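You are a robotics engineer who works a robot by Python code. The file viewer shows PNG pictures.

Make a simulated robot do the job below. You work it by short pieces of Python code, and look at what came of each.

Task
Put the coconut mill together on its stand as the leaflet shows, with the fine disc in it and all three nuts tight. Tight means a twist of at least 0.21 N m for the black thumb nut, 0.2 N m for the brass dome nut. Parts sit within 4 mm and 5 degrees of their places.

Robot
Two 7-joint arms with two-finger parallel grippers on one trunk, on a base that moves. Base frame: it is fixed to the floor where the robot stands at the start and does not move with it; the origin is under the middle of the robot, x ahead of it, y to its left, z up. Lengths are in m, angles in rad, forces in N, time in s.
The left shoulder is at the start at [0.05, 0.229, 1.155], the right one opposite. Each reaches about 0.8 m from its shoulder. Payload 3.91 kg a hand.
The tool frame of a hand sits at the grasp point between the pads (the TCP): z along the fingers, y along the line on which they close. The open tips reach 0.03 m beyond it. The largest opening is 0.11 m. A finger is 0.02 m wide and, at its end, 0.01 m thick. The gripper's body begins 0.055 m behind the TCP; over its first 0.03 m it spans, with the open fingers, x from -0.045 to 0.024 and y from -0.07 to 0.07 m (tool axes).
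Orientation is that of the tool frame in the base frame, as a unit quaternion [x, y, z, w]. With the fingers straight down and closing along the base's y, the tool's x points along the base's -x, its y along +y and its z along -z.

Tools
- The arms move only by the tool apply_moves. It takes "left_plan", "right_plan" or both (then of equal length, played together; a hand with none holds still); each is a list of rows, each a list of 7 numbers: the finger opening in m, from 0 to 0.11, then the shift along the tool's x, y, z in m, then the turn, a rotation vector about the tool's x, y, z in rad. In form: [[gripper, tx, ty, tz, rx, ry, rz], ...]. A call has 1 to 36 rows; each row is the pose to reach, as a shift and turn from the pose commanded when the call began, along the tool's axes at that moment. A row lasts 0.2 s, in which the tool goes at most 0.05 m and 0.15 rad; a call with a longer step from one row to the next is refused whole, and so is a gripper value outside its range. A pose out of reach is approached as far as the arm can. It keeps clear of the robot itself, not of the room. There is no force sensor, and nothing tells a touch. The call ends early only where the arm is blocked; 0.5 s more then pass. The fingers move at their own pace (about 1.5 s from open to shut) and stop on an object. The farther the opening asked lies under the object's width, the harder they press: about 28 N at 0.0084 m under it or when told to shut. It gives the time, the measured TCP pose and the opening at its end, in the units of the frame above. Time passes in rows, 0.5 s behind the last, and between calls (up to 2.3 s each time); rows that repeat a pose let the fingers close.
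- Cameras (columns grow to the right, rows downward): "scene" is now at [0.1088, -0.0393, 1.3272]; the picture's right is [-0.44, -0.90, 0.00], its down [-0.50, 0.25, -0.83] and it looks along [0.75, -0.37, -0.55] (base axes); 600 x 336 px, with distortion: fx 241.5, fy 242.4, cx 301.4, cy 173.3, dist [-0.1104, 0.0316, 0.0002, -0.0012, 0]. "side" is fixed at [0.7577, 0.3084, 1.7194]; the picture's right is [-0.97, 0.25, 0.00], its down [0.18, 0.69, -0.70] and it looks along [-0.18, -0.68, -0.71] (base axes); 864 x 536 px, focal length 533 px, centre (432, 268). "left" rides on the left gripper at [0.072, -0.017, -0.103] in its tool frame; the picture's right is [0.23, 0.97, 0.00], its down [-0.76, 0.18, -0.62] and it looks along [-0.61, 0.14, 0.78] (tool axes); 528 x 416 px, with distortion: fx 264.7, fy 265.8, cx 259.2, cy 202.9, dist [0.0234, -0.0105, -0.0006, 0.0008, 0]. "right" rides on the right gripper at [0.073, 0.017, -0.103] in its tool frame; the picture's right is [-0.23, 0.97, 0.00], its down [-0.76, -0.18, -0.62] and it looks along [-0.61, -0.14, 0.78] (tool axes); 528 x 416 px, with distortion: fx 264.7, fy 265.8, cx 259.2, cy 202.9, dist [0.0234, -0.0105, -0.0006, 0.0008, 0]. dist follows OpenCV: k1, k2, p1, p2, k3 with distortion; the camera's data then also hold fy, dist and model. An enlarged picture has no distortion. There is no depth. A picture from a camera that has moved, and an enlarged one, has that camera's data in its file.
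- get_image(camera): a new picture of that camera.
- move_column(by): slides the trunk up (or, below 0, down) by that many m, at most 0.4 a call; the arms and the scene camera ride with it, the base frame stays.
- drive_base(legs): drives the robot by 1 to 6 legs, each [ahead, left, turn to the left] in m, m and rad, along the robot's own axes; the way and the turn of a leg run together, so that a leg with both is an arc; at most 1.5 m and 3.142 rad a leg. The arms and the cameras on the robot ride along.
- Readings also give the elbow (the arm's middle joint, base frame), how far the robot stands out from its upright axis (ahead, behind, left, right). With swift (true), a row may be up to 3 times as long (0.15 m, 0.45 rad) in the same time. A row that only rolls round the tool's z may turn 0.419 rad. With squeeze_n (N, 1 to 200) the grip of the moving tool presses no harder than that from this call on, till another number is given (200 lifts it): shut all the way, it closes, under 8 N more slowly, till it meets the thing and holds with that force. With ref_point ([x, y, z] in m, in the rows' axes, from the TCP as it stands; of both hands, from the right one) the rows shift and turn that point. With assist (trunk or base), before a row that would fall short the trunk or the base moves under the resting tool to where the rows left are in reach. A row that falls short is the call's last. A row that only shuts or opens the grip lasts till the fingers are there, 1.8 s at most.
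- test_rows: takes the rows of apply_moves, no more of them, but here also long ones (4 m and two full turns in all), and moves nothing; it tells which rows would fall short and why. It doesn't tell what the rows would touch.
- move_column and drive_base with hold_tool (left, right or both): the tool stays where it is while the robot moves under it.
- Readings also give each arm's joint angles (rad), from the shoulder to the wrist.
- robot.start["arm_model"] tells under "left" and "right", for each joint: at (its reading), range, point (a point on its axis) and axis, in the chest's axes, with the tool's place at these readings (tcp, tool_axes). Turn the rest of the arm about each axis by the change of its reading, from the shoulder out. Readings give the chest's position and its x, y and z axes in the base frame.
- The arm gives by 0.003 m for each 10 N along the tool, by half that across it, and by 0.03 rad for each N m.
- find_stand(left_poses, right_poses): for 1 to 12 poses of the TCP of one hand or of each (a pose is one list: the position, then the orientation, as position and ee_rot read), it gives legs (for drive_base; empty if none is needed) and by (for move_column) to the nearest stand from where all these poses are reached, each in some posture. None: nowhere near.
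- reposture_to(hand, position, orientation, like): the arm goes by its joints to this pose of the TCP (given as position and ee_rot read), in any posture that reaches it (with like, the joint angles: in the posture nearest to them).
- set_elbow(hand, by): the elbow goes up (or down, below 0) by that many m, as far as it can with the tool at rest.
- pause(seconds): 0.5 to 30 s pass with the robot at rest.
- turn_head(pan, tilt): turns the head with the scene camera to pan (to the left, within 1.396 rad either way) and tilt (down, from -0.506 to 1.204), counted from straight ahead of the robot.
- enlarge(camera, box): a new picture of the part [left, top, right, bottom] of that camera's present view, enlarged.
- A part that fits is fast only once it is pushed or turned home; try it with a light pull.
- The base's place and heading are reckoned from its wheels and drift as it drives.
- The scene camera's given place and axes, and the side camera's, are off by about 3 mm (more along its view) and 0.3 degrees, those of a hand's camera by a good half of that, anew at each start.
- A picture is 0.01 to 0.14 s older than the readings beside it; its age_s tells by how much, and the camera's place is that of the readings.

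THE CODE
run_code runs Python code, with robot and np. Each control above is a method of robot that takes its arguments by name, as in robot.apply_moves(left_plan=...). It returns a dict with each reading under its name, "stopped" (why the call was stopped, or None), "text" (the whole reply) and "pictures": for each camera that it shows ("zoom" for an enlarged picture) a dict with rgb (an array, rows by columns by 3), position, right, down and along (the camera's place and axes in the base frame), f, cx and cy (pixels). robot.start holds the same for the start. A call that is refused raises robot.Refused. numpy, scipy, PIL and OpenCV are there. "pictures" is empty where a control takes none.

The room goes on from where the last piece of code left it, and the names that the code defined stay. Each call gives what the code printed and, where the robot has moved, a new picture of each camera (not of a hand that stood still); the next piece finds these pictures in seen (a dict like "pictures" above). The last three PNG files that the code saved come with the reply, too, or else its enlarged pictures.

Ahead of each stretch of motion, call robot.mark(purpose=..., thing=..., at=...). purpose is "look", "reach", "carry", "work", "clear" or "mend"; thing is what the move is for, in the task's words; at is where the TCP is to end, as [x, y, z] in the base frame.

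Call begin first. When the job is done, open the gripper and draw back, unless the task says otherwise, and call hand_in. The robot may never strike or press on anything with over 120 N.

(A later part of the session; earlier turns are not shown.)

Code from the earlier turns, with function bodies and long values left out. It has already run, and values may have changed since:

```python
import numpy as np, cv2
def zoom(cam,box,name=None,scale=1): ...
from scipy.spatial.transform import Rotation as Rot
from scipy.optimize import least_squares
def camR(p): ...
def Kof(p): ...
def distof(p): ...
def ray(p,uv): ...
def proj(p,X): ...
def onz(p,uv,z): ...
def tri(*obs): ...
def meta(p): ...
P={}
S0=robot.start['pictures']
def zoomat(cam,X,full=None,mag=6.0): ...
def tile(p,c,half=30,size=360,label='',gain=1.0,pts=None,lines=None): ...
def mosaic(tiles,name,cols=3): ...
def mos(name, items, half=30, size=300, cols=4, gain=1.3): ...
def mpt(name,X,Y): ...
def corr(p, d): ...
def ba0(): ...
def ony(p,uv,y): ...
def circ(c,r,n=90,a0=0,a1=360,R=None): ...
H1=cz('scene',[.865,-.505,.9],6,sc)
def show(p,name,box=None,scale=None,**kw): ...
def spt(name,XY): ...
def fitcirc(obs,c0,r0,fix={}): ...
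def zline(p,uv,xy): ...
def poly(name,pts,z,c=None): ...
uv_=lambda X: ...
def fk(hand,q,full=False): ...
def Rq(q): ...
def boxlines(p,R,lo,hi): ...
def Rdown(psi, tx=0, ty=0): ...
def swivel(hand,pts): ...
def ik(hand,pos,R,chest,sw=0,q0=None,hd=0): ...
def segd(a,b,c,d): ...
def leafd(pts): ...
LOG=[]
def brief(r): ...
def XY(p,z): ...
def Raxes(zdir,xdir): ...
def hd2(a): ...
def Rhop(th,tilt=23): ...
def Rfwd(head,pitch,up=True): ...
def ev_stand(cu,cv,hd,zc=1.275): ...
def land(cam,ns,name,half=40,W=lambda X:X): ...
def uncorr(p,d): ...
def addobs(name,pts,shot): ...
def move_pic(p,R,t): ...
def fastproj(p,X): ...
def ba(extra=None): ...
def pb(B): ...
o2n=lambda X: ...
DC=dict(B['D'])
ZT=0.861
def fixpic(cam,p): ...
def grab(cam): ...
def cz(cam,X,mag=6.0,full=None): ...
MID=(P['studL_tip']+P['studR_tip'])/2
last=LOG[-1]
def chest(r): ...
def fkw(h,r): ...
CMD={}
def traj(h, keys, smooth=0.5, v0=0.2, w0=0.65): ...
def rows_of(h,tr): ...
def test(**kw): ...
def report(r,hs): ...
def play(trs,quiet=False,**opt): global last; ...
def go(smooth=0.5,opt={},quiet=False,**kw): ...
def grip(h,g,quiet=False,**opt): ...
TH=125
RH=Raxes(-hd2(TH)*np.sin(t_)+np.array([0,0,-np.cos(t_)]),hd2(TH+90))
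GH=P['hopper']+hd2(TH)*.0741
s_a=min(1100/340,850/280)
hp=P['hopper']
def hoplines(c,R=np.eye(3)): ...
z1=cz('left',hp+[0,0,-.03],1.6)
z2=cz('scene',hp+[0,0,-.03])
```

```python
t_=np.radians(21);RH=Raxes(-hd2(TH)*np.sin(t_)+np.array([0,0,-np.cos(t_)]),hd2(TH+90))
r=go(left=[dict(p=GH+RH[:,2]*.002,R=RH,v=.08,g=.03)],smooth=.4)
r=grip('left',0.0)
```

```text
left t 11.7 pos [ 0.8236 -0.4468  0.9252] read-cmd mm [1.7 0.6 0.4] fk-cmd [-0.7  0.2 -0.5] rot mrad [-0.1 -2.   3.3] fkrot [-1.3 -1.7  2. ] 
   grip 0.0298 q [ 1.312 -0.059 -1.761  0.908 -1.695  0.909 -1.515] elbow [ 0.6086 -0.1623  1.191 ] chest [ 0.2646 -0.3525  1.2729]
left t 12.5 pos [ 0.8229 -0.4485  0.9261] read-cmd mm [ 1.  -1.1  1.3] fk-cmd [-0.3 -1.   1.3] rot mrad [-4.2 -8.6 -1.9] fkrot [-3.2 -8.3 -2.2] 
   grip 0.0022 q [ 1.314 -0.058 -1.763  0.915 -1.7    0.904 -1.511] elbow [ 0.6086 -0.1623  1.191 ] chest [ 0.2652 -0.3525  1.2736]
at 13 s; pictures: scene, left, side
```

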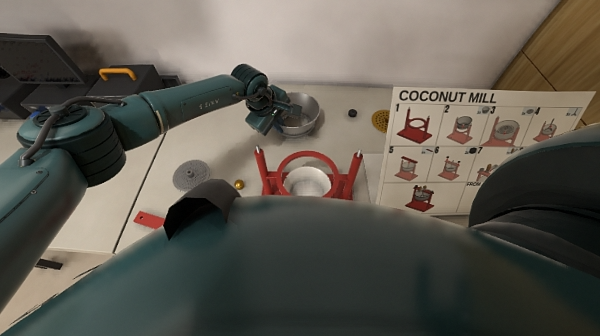

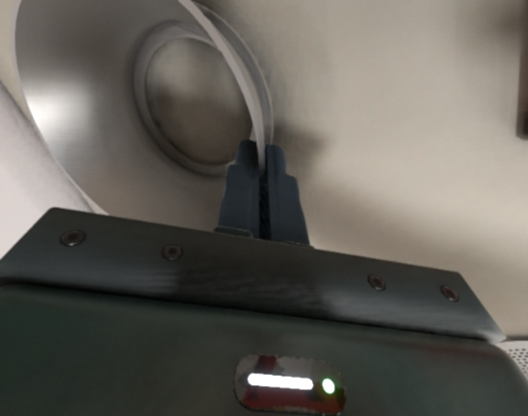

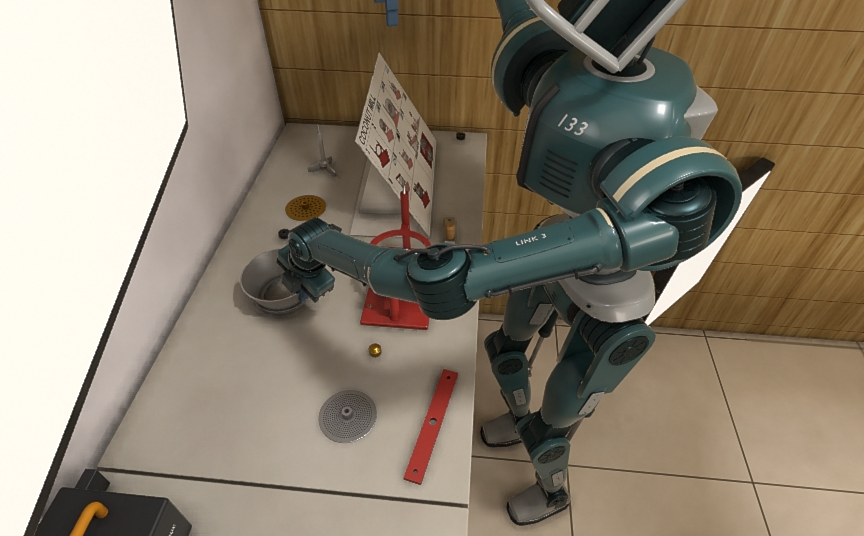

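```python
z1=fixpic('left',grab('left'));show(z1,'a.png',box=[0,0,330,250],lines=[proj(z1,l) for l in hoplines(hp)],gain=1.4,grid=False)
z2=cz('scene',hp+[0,0,-.03]);show(z2,'b.png',box=[110,0,490,310],lines=[proj(z2,l) for l in hoplines(hp)],gain=1.4,grid=False)
z3=cz('side',hp+[0,0,-.03]);show(z3,'c.png',box=[130,30,730,510],lines=[proj(z3,l) for l in hoplines(hp)],gain=1.4,grid=False)
```

```text
at 13 s; pictures: a.png, b.png, c.png
```

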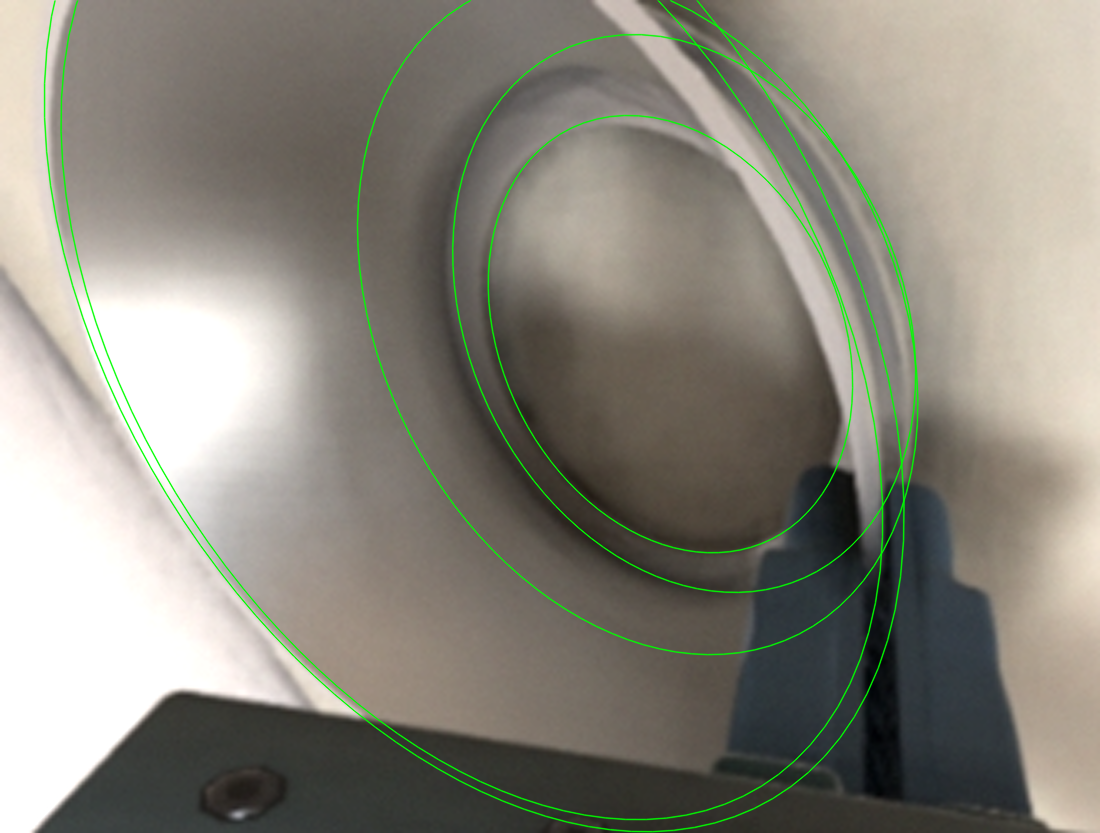

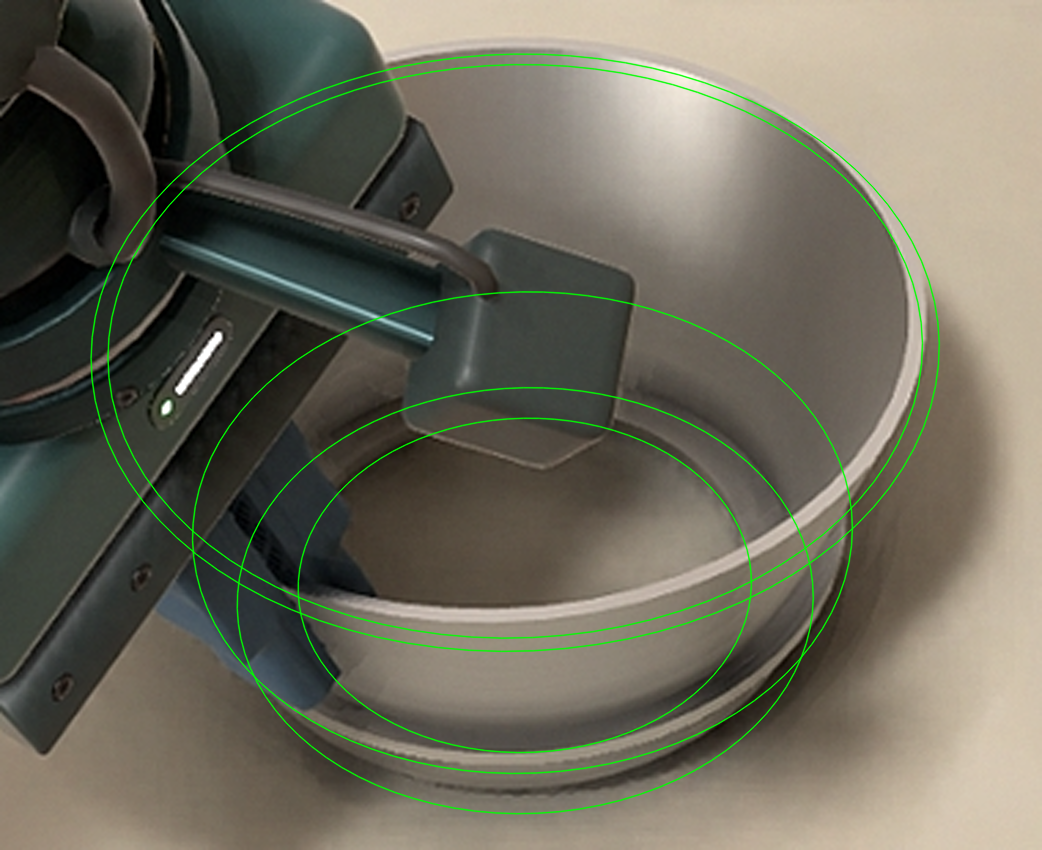

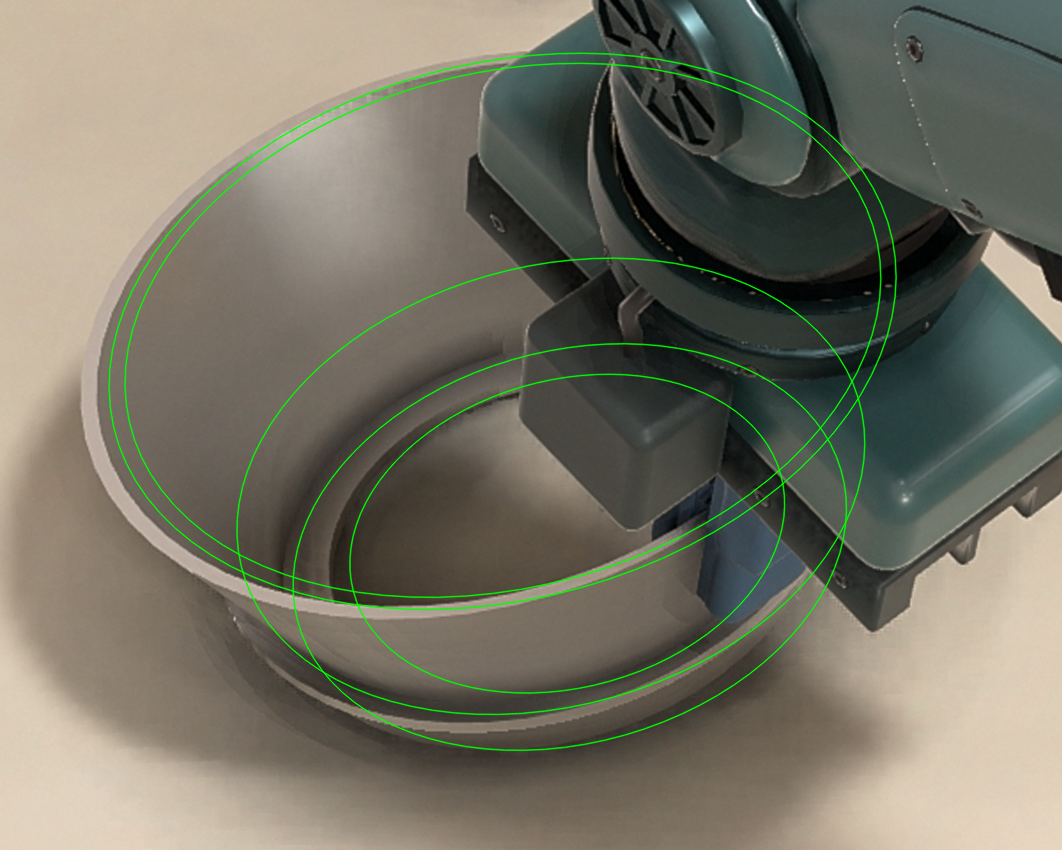

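```python
def curve_res(p,C3,uv):
    C=proj(p,C3);r=[]
    for q in np.array(uv).reshape(-1,2):
        i=np.argmin(np.linalg.norm(C[:-1]-q,axis=1));t=C[i+1]-C[i];t/=np.linalg.norm(t);r.append(t[0]*(q-C[i])[1]-t[1]*(q-C[i])[0])
    return r
def fitrev(obs,c0,w=None):
    # obs: (dz,r,(p,uv)) ; 5 dof pose of a body of revolution
    def res(x):
        R=Rot.from_rotvec([x[3],x[4],0]).as_matrix();r=[]
        for dz,r_,(p,uv) in obs:
            k=np.linalg.norm(x[:3]-p['position'])/p['f']*1000
            r+=list(np.array(curve_res(p,circ(x[:3]+R@[0,0,dz],r_,721,R=R),uv))*k)
        return np.array(r)
    s=least_squares(res,np.r_[c0,1e-3,1e-3],x_scale=1e-3,diff_step=None)
    return s.x[:3],Rot.from_rotvec([s.x[3],s.x[4],0]).as_matrix(),np.round(s.fun,1)
c,R_,e=fitrev([(0,.0727,spt('a.png',[(53,100),(594,0),(735,175),(840,410)])),(0,.0757,spt('a.png',[(632,0),(770,170),(868,410)])),
 (0,.0757,spt('b.png',[(540,38),(925,320),(500,622),(800,533)])),(0,.0727,spt('b.png',[(908,320),(500,609),(540,49)])),
 (0,.0757,spt('c.png',[(81,390),(400,619),(300,112),(640,567)])),(0,.0727,spt('c.png',[(97,390),(400,606),(300,125)])),(-.0622,.0436,spt('c.png',[(330,570),(420,428),(500,392)]))],hp)
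print(c,(c-hp)*1000,R_[:,2],e)
def handpose(h,r=None):
    r=r or last;pf,Rf=fkw(h,r);pr=np.array(r[h+'_position']);Rr=Rq(r[h+'_ee_rot'])
    return (pf+pr)/2,Rf@Rot.from_rotvec(Rot.from_matrix(Rf.T@Rr).as_rotvec()/2).as_matrix()
ph,Rh=handpose('left');hc=Rh.T@(c-ph);hn=Rh.T@R_[:,2];print(hc,hn)
```

```text
[ 0.8683 -0.5061  0.9279] [4.3241 1.36   1.1842] [0.0089 0.0086 0.9999] [ 0.   0.7 -0.3 -0.4  0.3  1.1  0.5 -0.   0.2 -1.  -0.1  0.1 -1.  -0.1  0.8  0.3  0.7  0.6  0.8  0.2  0.4 -0.1 -0.4 -0.8]
[-0.0048 -0.0692  0.0253] [-0.017  -0.3638 -0.9313]
at 13 s; pictures: none, as the robot has not moved
```

```python
def align(a,b):
    a=a/np.linalg.norm(a);b=np.array(b,float)/np.linalg.norm(b);v=np.cross(a,b);s=np.linalg.norm(v)
    return np.eye(3) if s<1e-12 else Rot.from_rotvec(v/s*np.arctan2(s,a@b)).as_matrix()
UP=np.array([0,0,1.])
R1_=align(RH@hn,UP)@RH
g1=XY(MID,1.05)-R1_@hc
robot.mark(purpose='carry',thing='hopper',at=(XY(MID,1.018)-R1_@hc).tolist())
p0=CMD['left'][0]
r=go(left=[dict(p=XY(p0,1.0),v=.12),dict(p=XY(p0,1.16)+[-.01,0,0],R=R1_,v=.2),dict(p=XY(g1,1.16),v=.2),dict(p=g1+[0,0,.02],v=.12)],smooth=.6)
```

```text
left t 17.0 pos [ 0.5731 -0.4074  1.0691] read-cmd mm [0.6 0.9 0.8] fk-cmd [-0.8 -0.   1.9] rot mrad [-0.7  1.5  2. ] fkrot [0.5 0.7 1.8] 
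   grip 0.0028 q [ 1.702  0.223 -1.766  2.185 -1.904  1.185 -0.485] elbow [ 0.6171 -0.0722  1.3098] chest [ 0.2648 -0.3527  1.273 ]
at 17 s; pictures: scene, left, side
```

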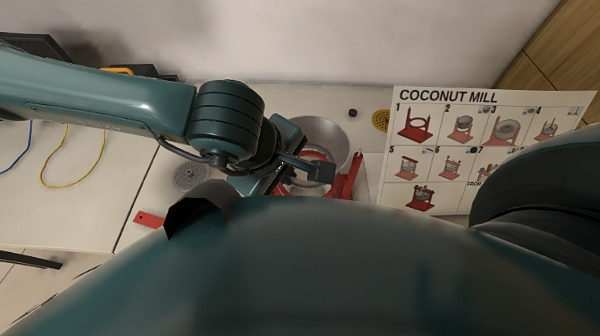

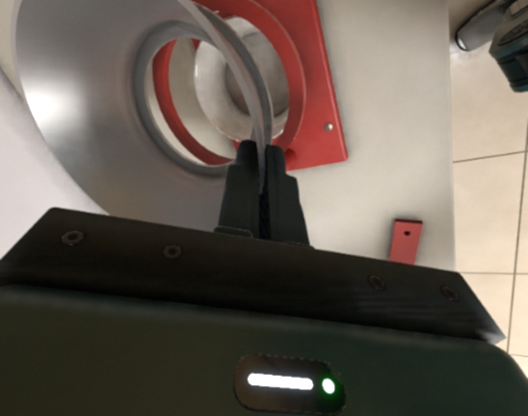

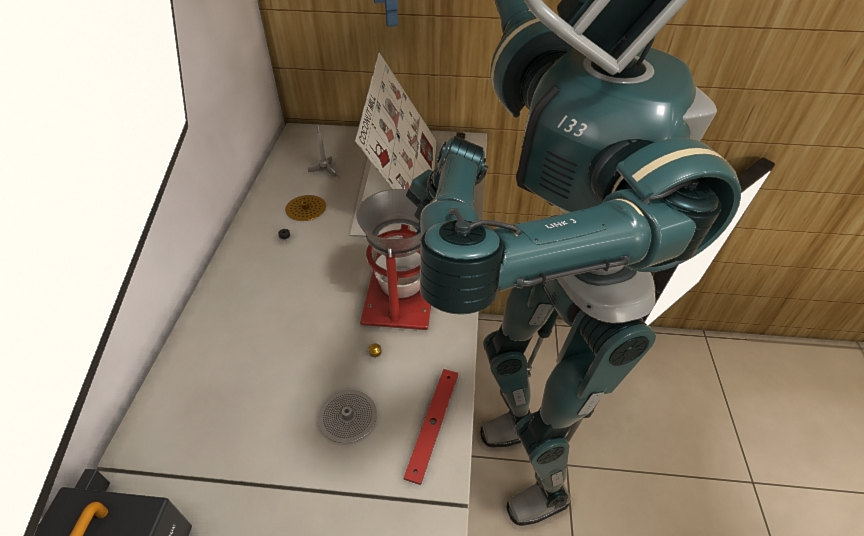

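```python
RINGZ=0.9683
ring=[circ(XY(MID,RINGZ),.057),circ(XY(MID,RINGZ),.0678)]
ph,Rh=handpose('left');c=ph+Rh@hc
z1=cz('left',c+[0,0,-.06],1.6);show(z1,'a.png',lines=[proj(z1,l) for l in ring],gain=1.5,grid=False)
z2=cz('scene',c+[0,0,-.03],4);show(z2,'b.png',box=[110,0,490,332],lines=[proj(z2,l) for l in ring],pts=proj(z2,P['studR_tip']),gain=1.4,grid=False)
z3=cz('side',c+[0,0,-.05],5);show(z3,'c.png',box=[180,30,680,530],lines=[proj(z3,l) for l in ring],gain=1.4,grid=False)
```

```text
at 17 s; pictures: a.png, b.png, c.png
```

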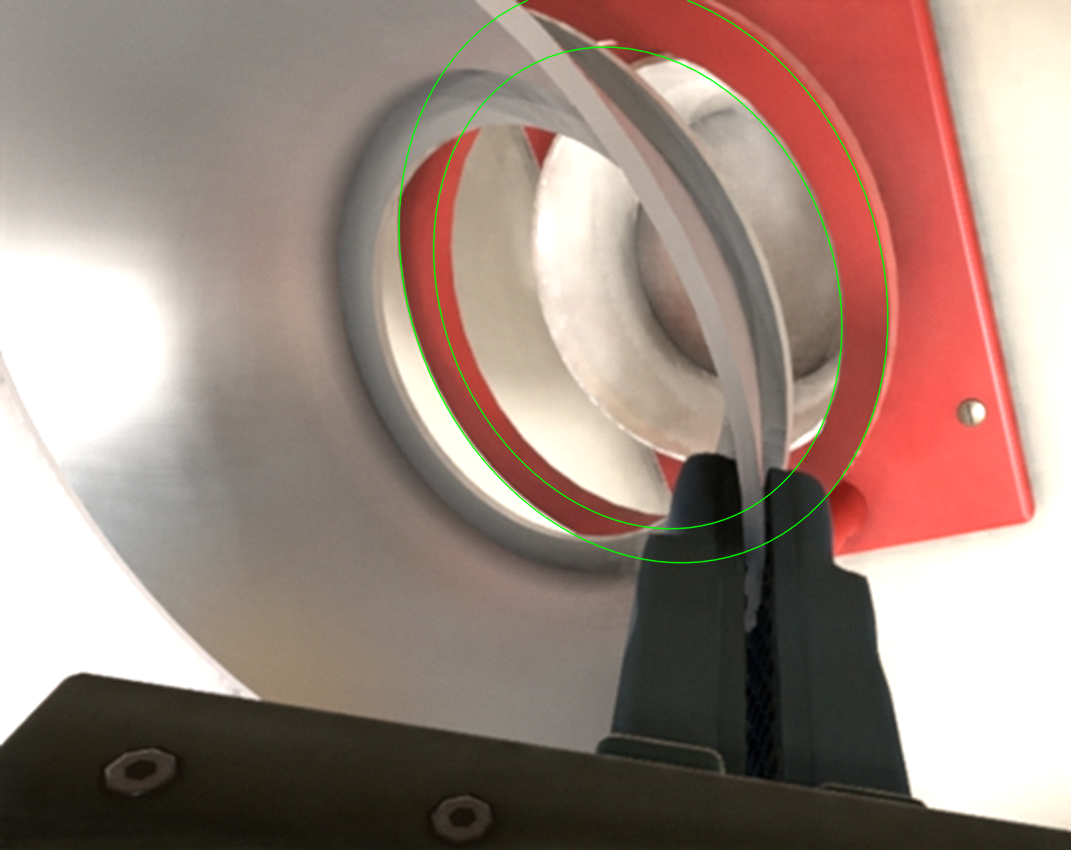

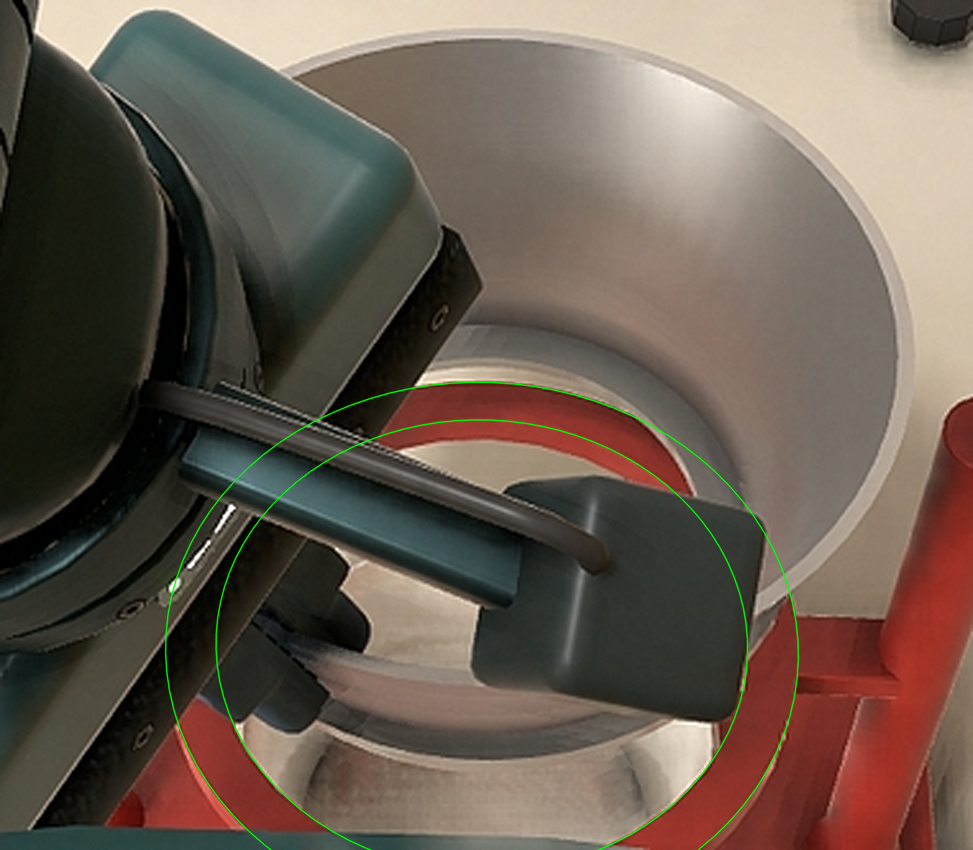

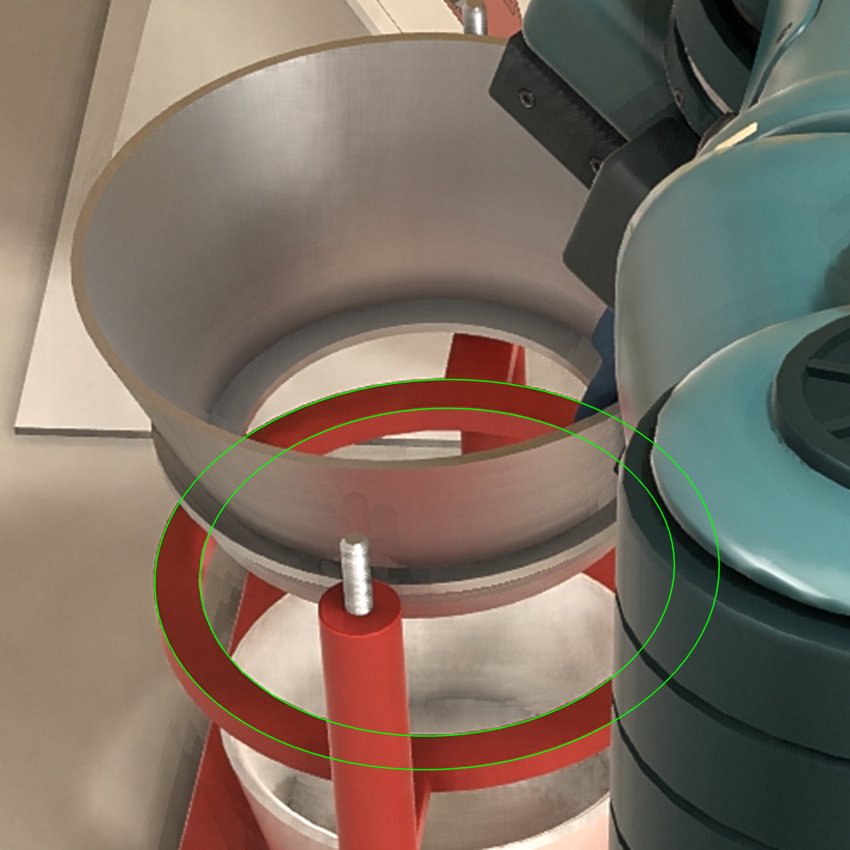

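```python
c2,R_,e=fitrev([(0,.0727,spt('a.png',[(477,0),(620,165),(700,320)])),(0,.0757,spt('a.png',[(510,0),(650,165),(722,320)])),(-.0622,.0436,spt('a.png',[(374,270),(500,124),(580,138),(560,538)])),
 (0,.0757,spt('b.png',[(500,28),(914,360),(800,593)])),(0,.0727,spt('b.png',[(500,40),(898,360)])),(-.0622,.0436,spt('b.png',[(480,358),(620,395)])),
 (0,.0757,spt('c.png',[(71,255),(430,33),(380,469),(200,95),(200,438)])),(0,.0727,spt('c.png',[(83,255),(430,42),(380,459)])),(-.0622,.0436,spt('c.png',[(450,322),(300,365)])),(-.0655,.0555,spt('c.png',[(430,618)]))],c)
print(c2,(c2-c)*1000,R_[:,2],e)
print('bottom off',(c2+R_@[0,0,-.0655]-MID)*1000)
```

```text
[ 0.62   -0.4668  1.0686] [ 1.3614 -1.3898 -2.661 ] [0.0124 0.0046 0.9999] [ 0.2  0.3  0.3 -0.7  0.6  0.1 -0.3  0.3  1.3  0.5  0.8 -0.6  0.4  0.6 -0.4  0.3  0.2  0.5  0.3 -0.4 -0.9  1.4  0.8  0.1 -0.5  0.3 -0.7 -0.8]
bottom off [  0.534   -1.1914 -62.4682]
at 17 s; pictures: none, as the robot has not moved
```

```python
def shift_held(h,c_now,c_new,dR=np.eye(3)):
    p,R=CMD[h];return np.array(c_new)+dR@(p-c_now),dR@R
dR=align(R_[:,2],UP)
pa,Ra=shift_held('left',c2,XY(MID,1.042),dR)
pb_,_=shift_held('left',c2,XY(MID,1.0178),dR)
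r=go(left=[dict(p=pa,R=Ra,v=.05),dict(p=pb_,v=.025)],smooth=.4)
ph,Rh=handpose('left')
z1=cz('left',XY(MID,.97),1.6);show(z1,'a.png',lines=[proj(z1,l) for l in hoplines(XY(MID,1.0178))],gain=1.5,grid=False)
z3=cz('side',XY(MID,.98),5);show(z3,'c.png',box=[180,30,680,530],lines=[proj(z3,l) for l in hoplines(XY(MID,1.0178))[:2]],gain=1.4,grid=False)
```

```text
left t 19.3 pos [ 0.5721 -0.4058  1.0187] read-cmd mm [0.9 1.6 1.5] fk-cmd [-0.4  0.2  1.1] rot mrad [-3.6  2.1  4. ] fkrot [-2.2  2.   3.8] 
   grip 0.0028 q [ 1.6    0.201 -1.876  2.162 -2.082  1.15  -0.435] elbow [ 0.6199 -0.0775  1.2782] chest [ 0.2648 -0.3527  1.273 ]
at 19 s; pictures: scene, left, side, a.png, c.png
```

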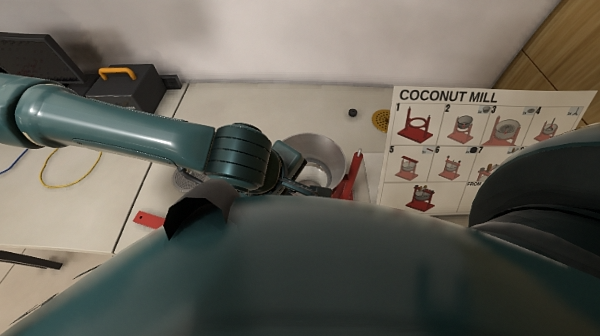

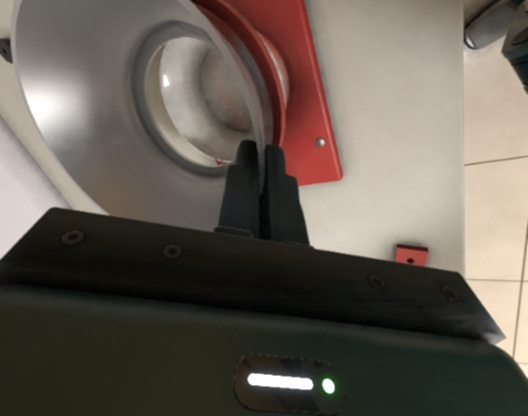

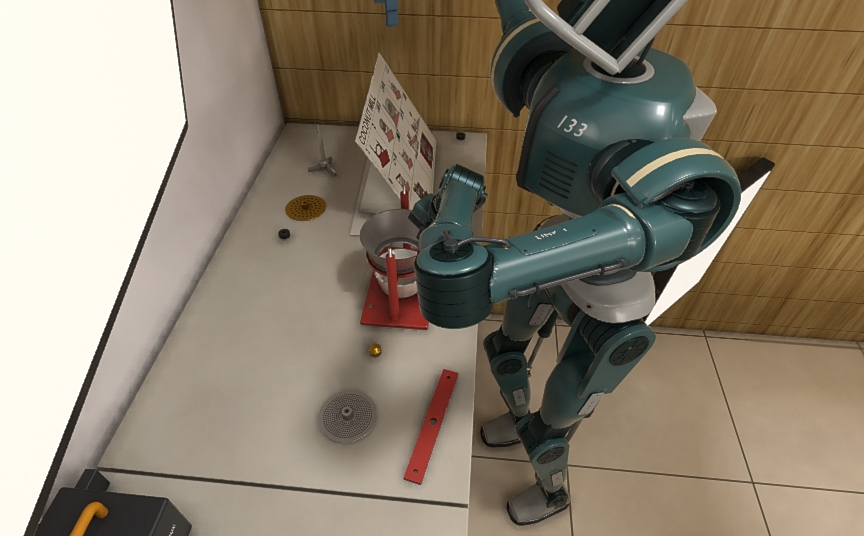

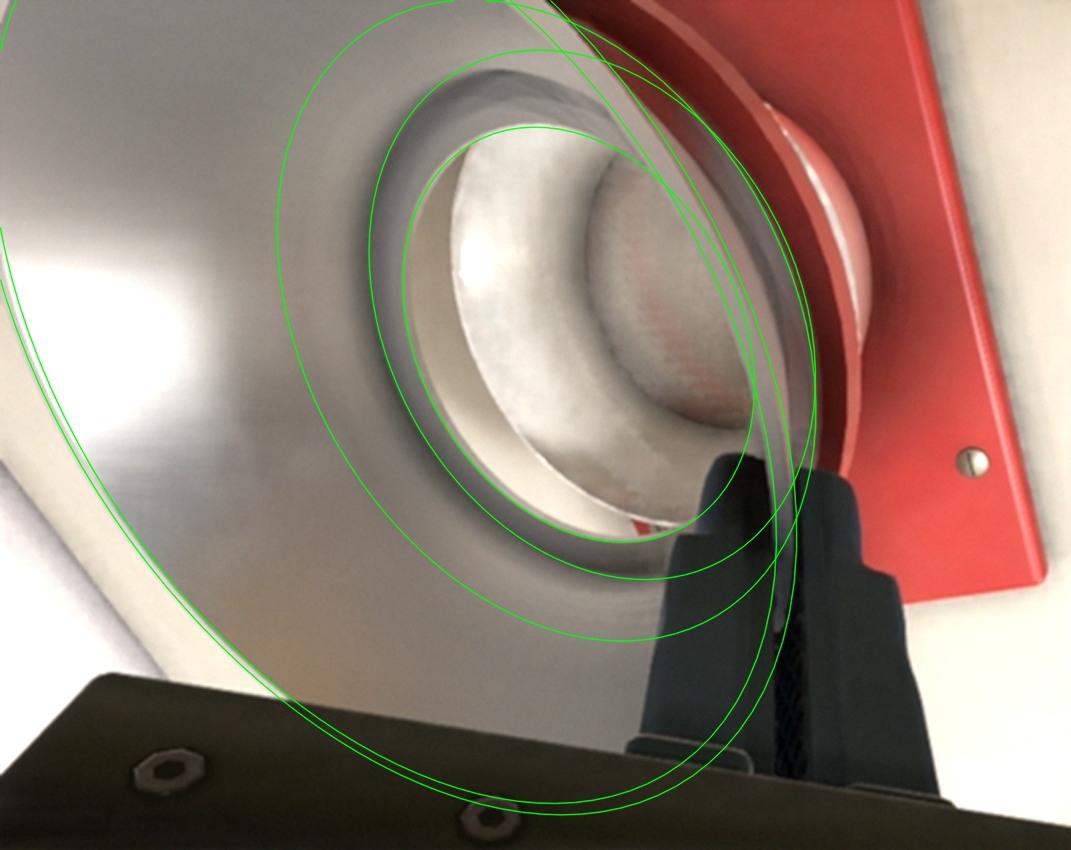

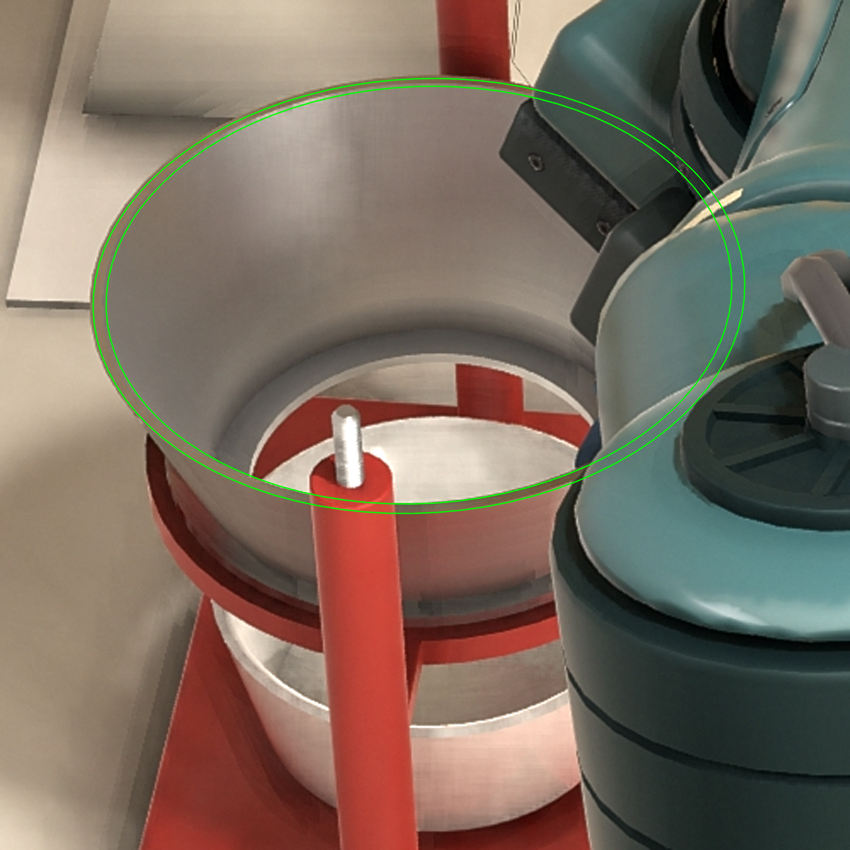

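```python
p0,R0=CMD['left']
robot.mark(purpose='clear',thing='hopper',at=(p0-R0[:,2]*.05).tolist())
grip('left',.026,quiet=True)
RD=Rdown(-160);dh=P['disc hub']
pk=[dict(p=p0-R0[:,2]*.05,v=.12),dict(p=XY(p0-R0[:,2]*.07,1.135),v=.2,g=.04),dict(p=XY(dh,1.1)+[-.04,-.02,0],R=RD,v=.22),dict(p=XY(dh,.98),v=.2),dict(p=XY(dh,.925),v=.12)]
test(left=pk)
robot.mark(purpose='reach',thing='fine disc',at=XY(dh,.896).tolist())
r=go(left=pk)
```

```text
18 rows: every row is in reach
left t 24.2 pos [ 0.7777 -0.185   0.925 ] read-cmd mm [ 0.4  0.6 -0. ] fk-cmd [0.7 0.1 1.2] rot mrad [ 2.3 -1.6 -1.3] fkrot [ 0.3 -0.8  1. ] 
   grip 0.0403 q [ 1.44   0.527 -1.887  1.398 -1.623  1.176 -1.895] elbow [0.5901 0.0204 1.2328] chest [ 0.2665 -0.3517  1.2748]
at 24 s; pictures: scene, left, side
```

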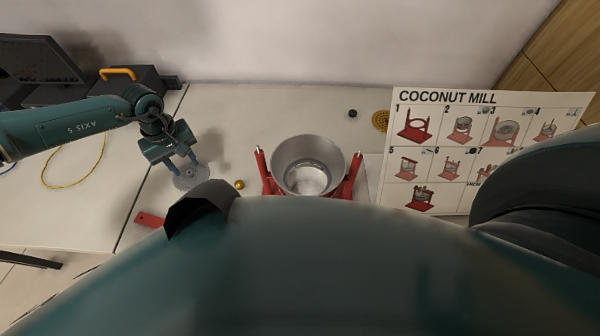

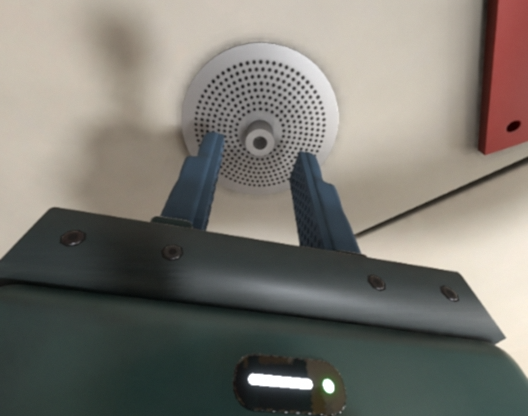

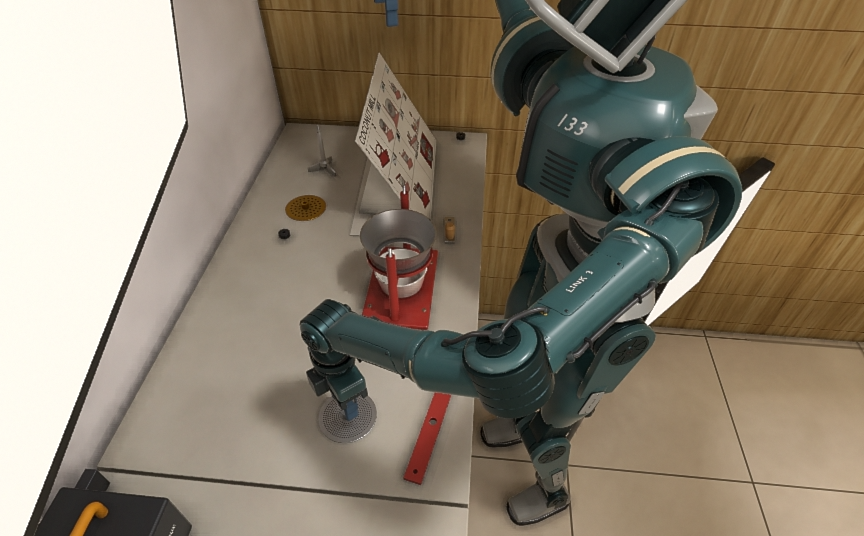

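```python
def camrel(h):
    L=[]
    for r in [robot.start]+LOG:
        if h in r.get('pictures',{}):
            p=r['pictures'][h];ph,Rh=np.array(r[h+'_position']),Rq(r[h+'_ee_rot']);L.append(np.r_[Rh.T@(p['position']-ph),Rot.from_matrix(Rh.T@camR(p).T).as_rotvec()])
    return np.array(L)
print(camrel('left'));print(camrel('right'))
def fingerlines(p,R,g):
    L=[]
    for s in (1,-1):
        L.append(np.array([[.01,s*g/2,0],[.01,s*g/2,.03],[-.01,s*g/2,.03],[-.01,s*g/2,0]])@R.T+p)
    return L
ph,Rh=handpose('left')
z1=cz('left',dh,3.5);show(z1,'a.png',lines=[proj(z1,l) for l in [circ(dh,.009),circ(dh,.0045),circ(dh-[0,0,.015],.0514)]+fingerlines(ph,Rh,.04)],gain=1.3,grid=False)
z3=cz('side',XY(MID,.98),5);show(z3,'c.png',box=[180,30,680,530],lines=[proj(z3,l) for l in hoplines(XY(MID,1.0178))[:2]],gain=1.4,grid=False)
z2=cz('scene',XY(MID,.98),5);show(z2,'b.png',box=[100,0,500,332],lines=[proj(z2,l) for l in [hoplines(XY(MID,1.0178))[i] for i in (0,1,3)]],pts=proj(z2,[P['studL_tip'],P['studR_tip']]),gain=1.4,grid=False)
```

```text
[[ 0.0705 -0.017  -0.1036 -0.5669 -0.4498  1.2863]]
[[ 0.0734  0.0164 -0.1051 -0.4799 -0.6044  1.7259]]
at 24 s; pictures: a.png, c.png, b.png
```

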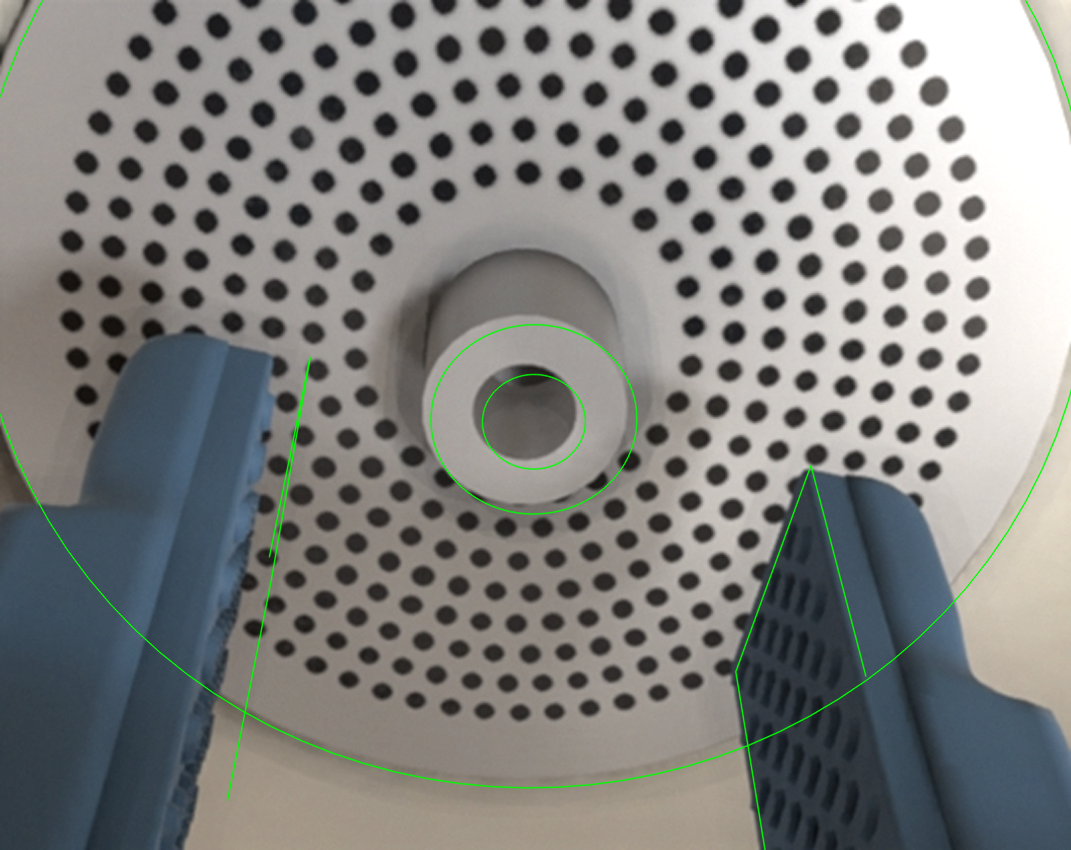

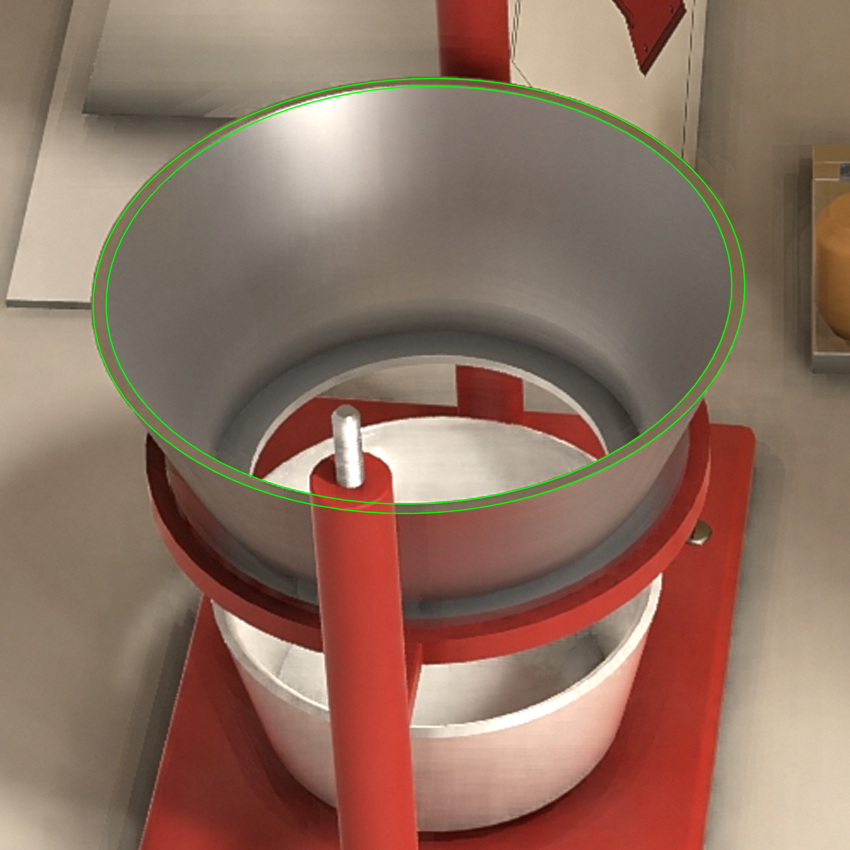

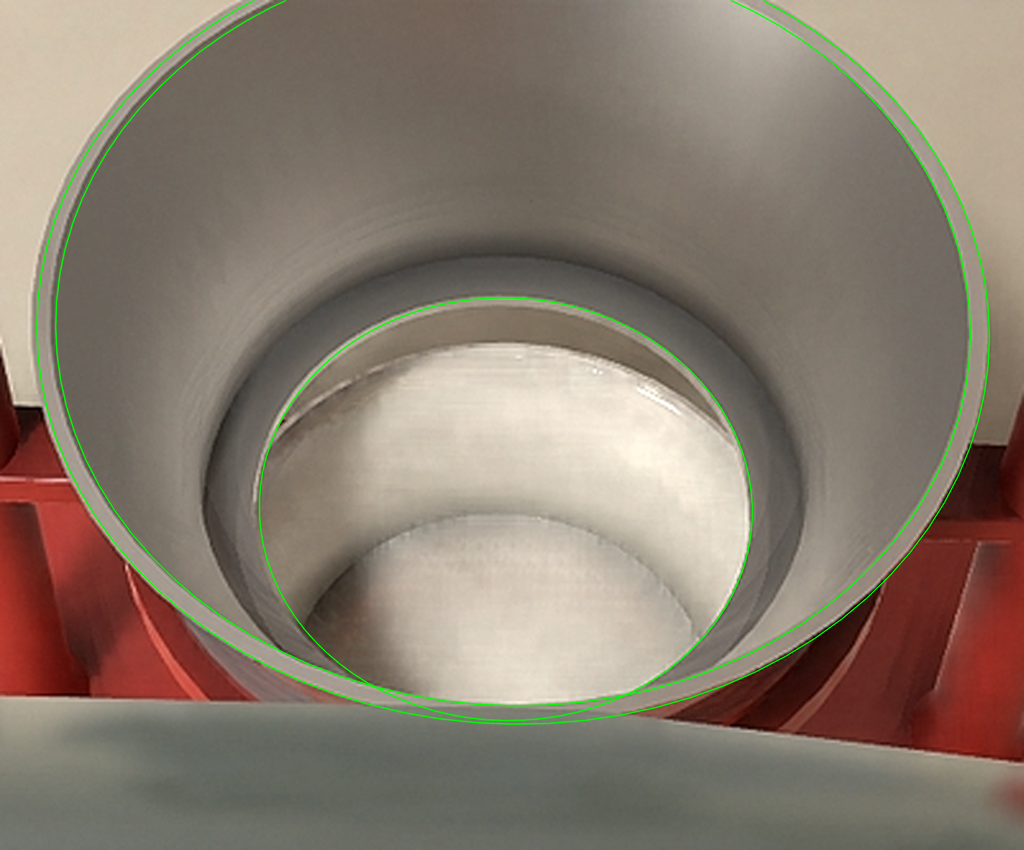

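```python
def nomcam(h):
    s=-1 if h=='left' else 1
    pos=np.array([.0725,.017*s,-.103]);hz=-pos[:2]/np.linalg.norm(pos[:2]);al=np.r_[hz*0.6229,0.7823];al/=np.linalg.norm(al)
    rt=np.array([-hz[1],hz[0],0]);rt*=np.sign(rt[1]);dn=np.cross(al,rt)
    return dict(position=pos,right=rt,down=dn,along=al)
print(nomcam('left'),nomcam('right'))
def toolcam(h,p,D=None):
    q=dict(p);q.update(nomcam(h));return corr(q,DT[h] if D is None else D)
DT={h:DC[h].copy() for h in ('left','right')}
def tz(h,X,mag=6):
    p=toolcam(h,dict(S0[h]));u,v=proj(p,X);w,hh=528/mag/2,416/mag/2
    u=min(max(u,w),528-w); v=min(max(v,hh),416-hh)
    return toolcam(h,zoom(h,[int(round(u-w)),int(round(v-hh)),int(round(u+w)),int(round(v+hh))]))
for h,g,nm in (('left',.04,'a.png'),('right',.11,'b.png')):
    it=[]
    for n,X in [('tip-',[.01,-g/2,.03]),('tip+',[.01,g/2,.03]),('back+' if h=='left' else 'back-',[-.01,g/2*(1 if h=='left' else -1),.03])]:
        z=tz(h,X);it.append((h+'|'+n,z,proj(z,X),proj(z,X)))
    p=toolcam(h,S0[h])
    for i,uv in enumerate([(73,238),(173,252),(377,283),(450,293)] if h=='left' else [(69,294),(142,283),(352,252),(456,238)]):
        d=ray(p,uv);X=p['position']+d*(0.018-p['position'][0])/d[0];print(h,i,X)
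        z=tz(h,X);it.append((h+'|s%d'%i,z,proj(z,X)))
    mos(nm,it,half=100,gain=2.0)
```

```text
{'position': array([ 0.0725, -0.017 , -0.103 ]), 'right': array([ 0.2283,  0.9736, -0.    ]), 'down': array([-0.7616,  0.1786, -0.6229]), 'along': array([-0.6065,  0.1422,  0.7823])} {'position': array([ 0.0725,  0.017 , -0.103 ]), 'right': array([-0.2283,  0.9736, -0.    ]), 'down': array([-0.7616, -0.1786, -0.6229]), 'along': array([-0.6065, -0.1422,  0.7823])}
left 0 [ 0.018  -0.0504 -0.0598]
left 1 [ 0.018  -0.0268 -0.0596]
left 2 [ 0.018   0.0302 -0.0598]
left 3 [ 0.018   0.0539 -0.0594]
right 0 [ 0.018  -0.0509 -0.0598]
right 1 [ 0.018  -0.0285 -0.0599]
right 2 [ 0.018   0.0268 -0.0599]
right 3 [ 0.018   0.0494 -0.0602]
at 24 s; pictures: a.png, b.png
```

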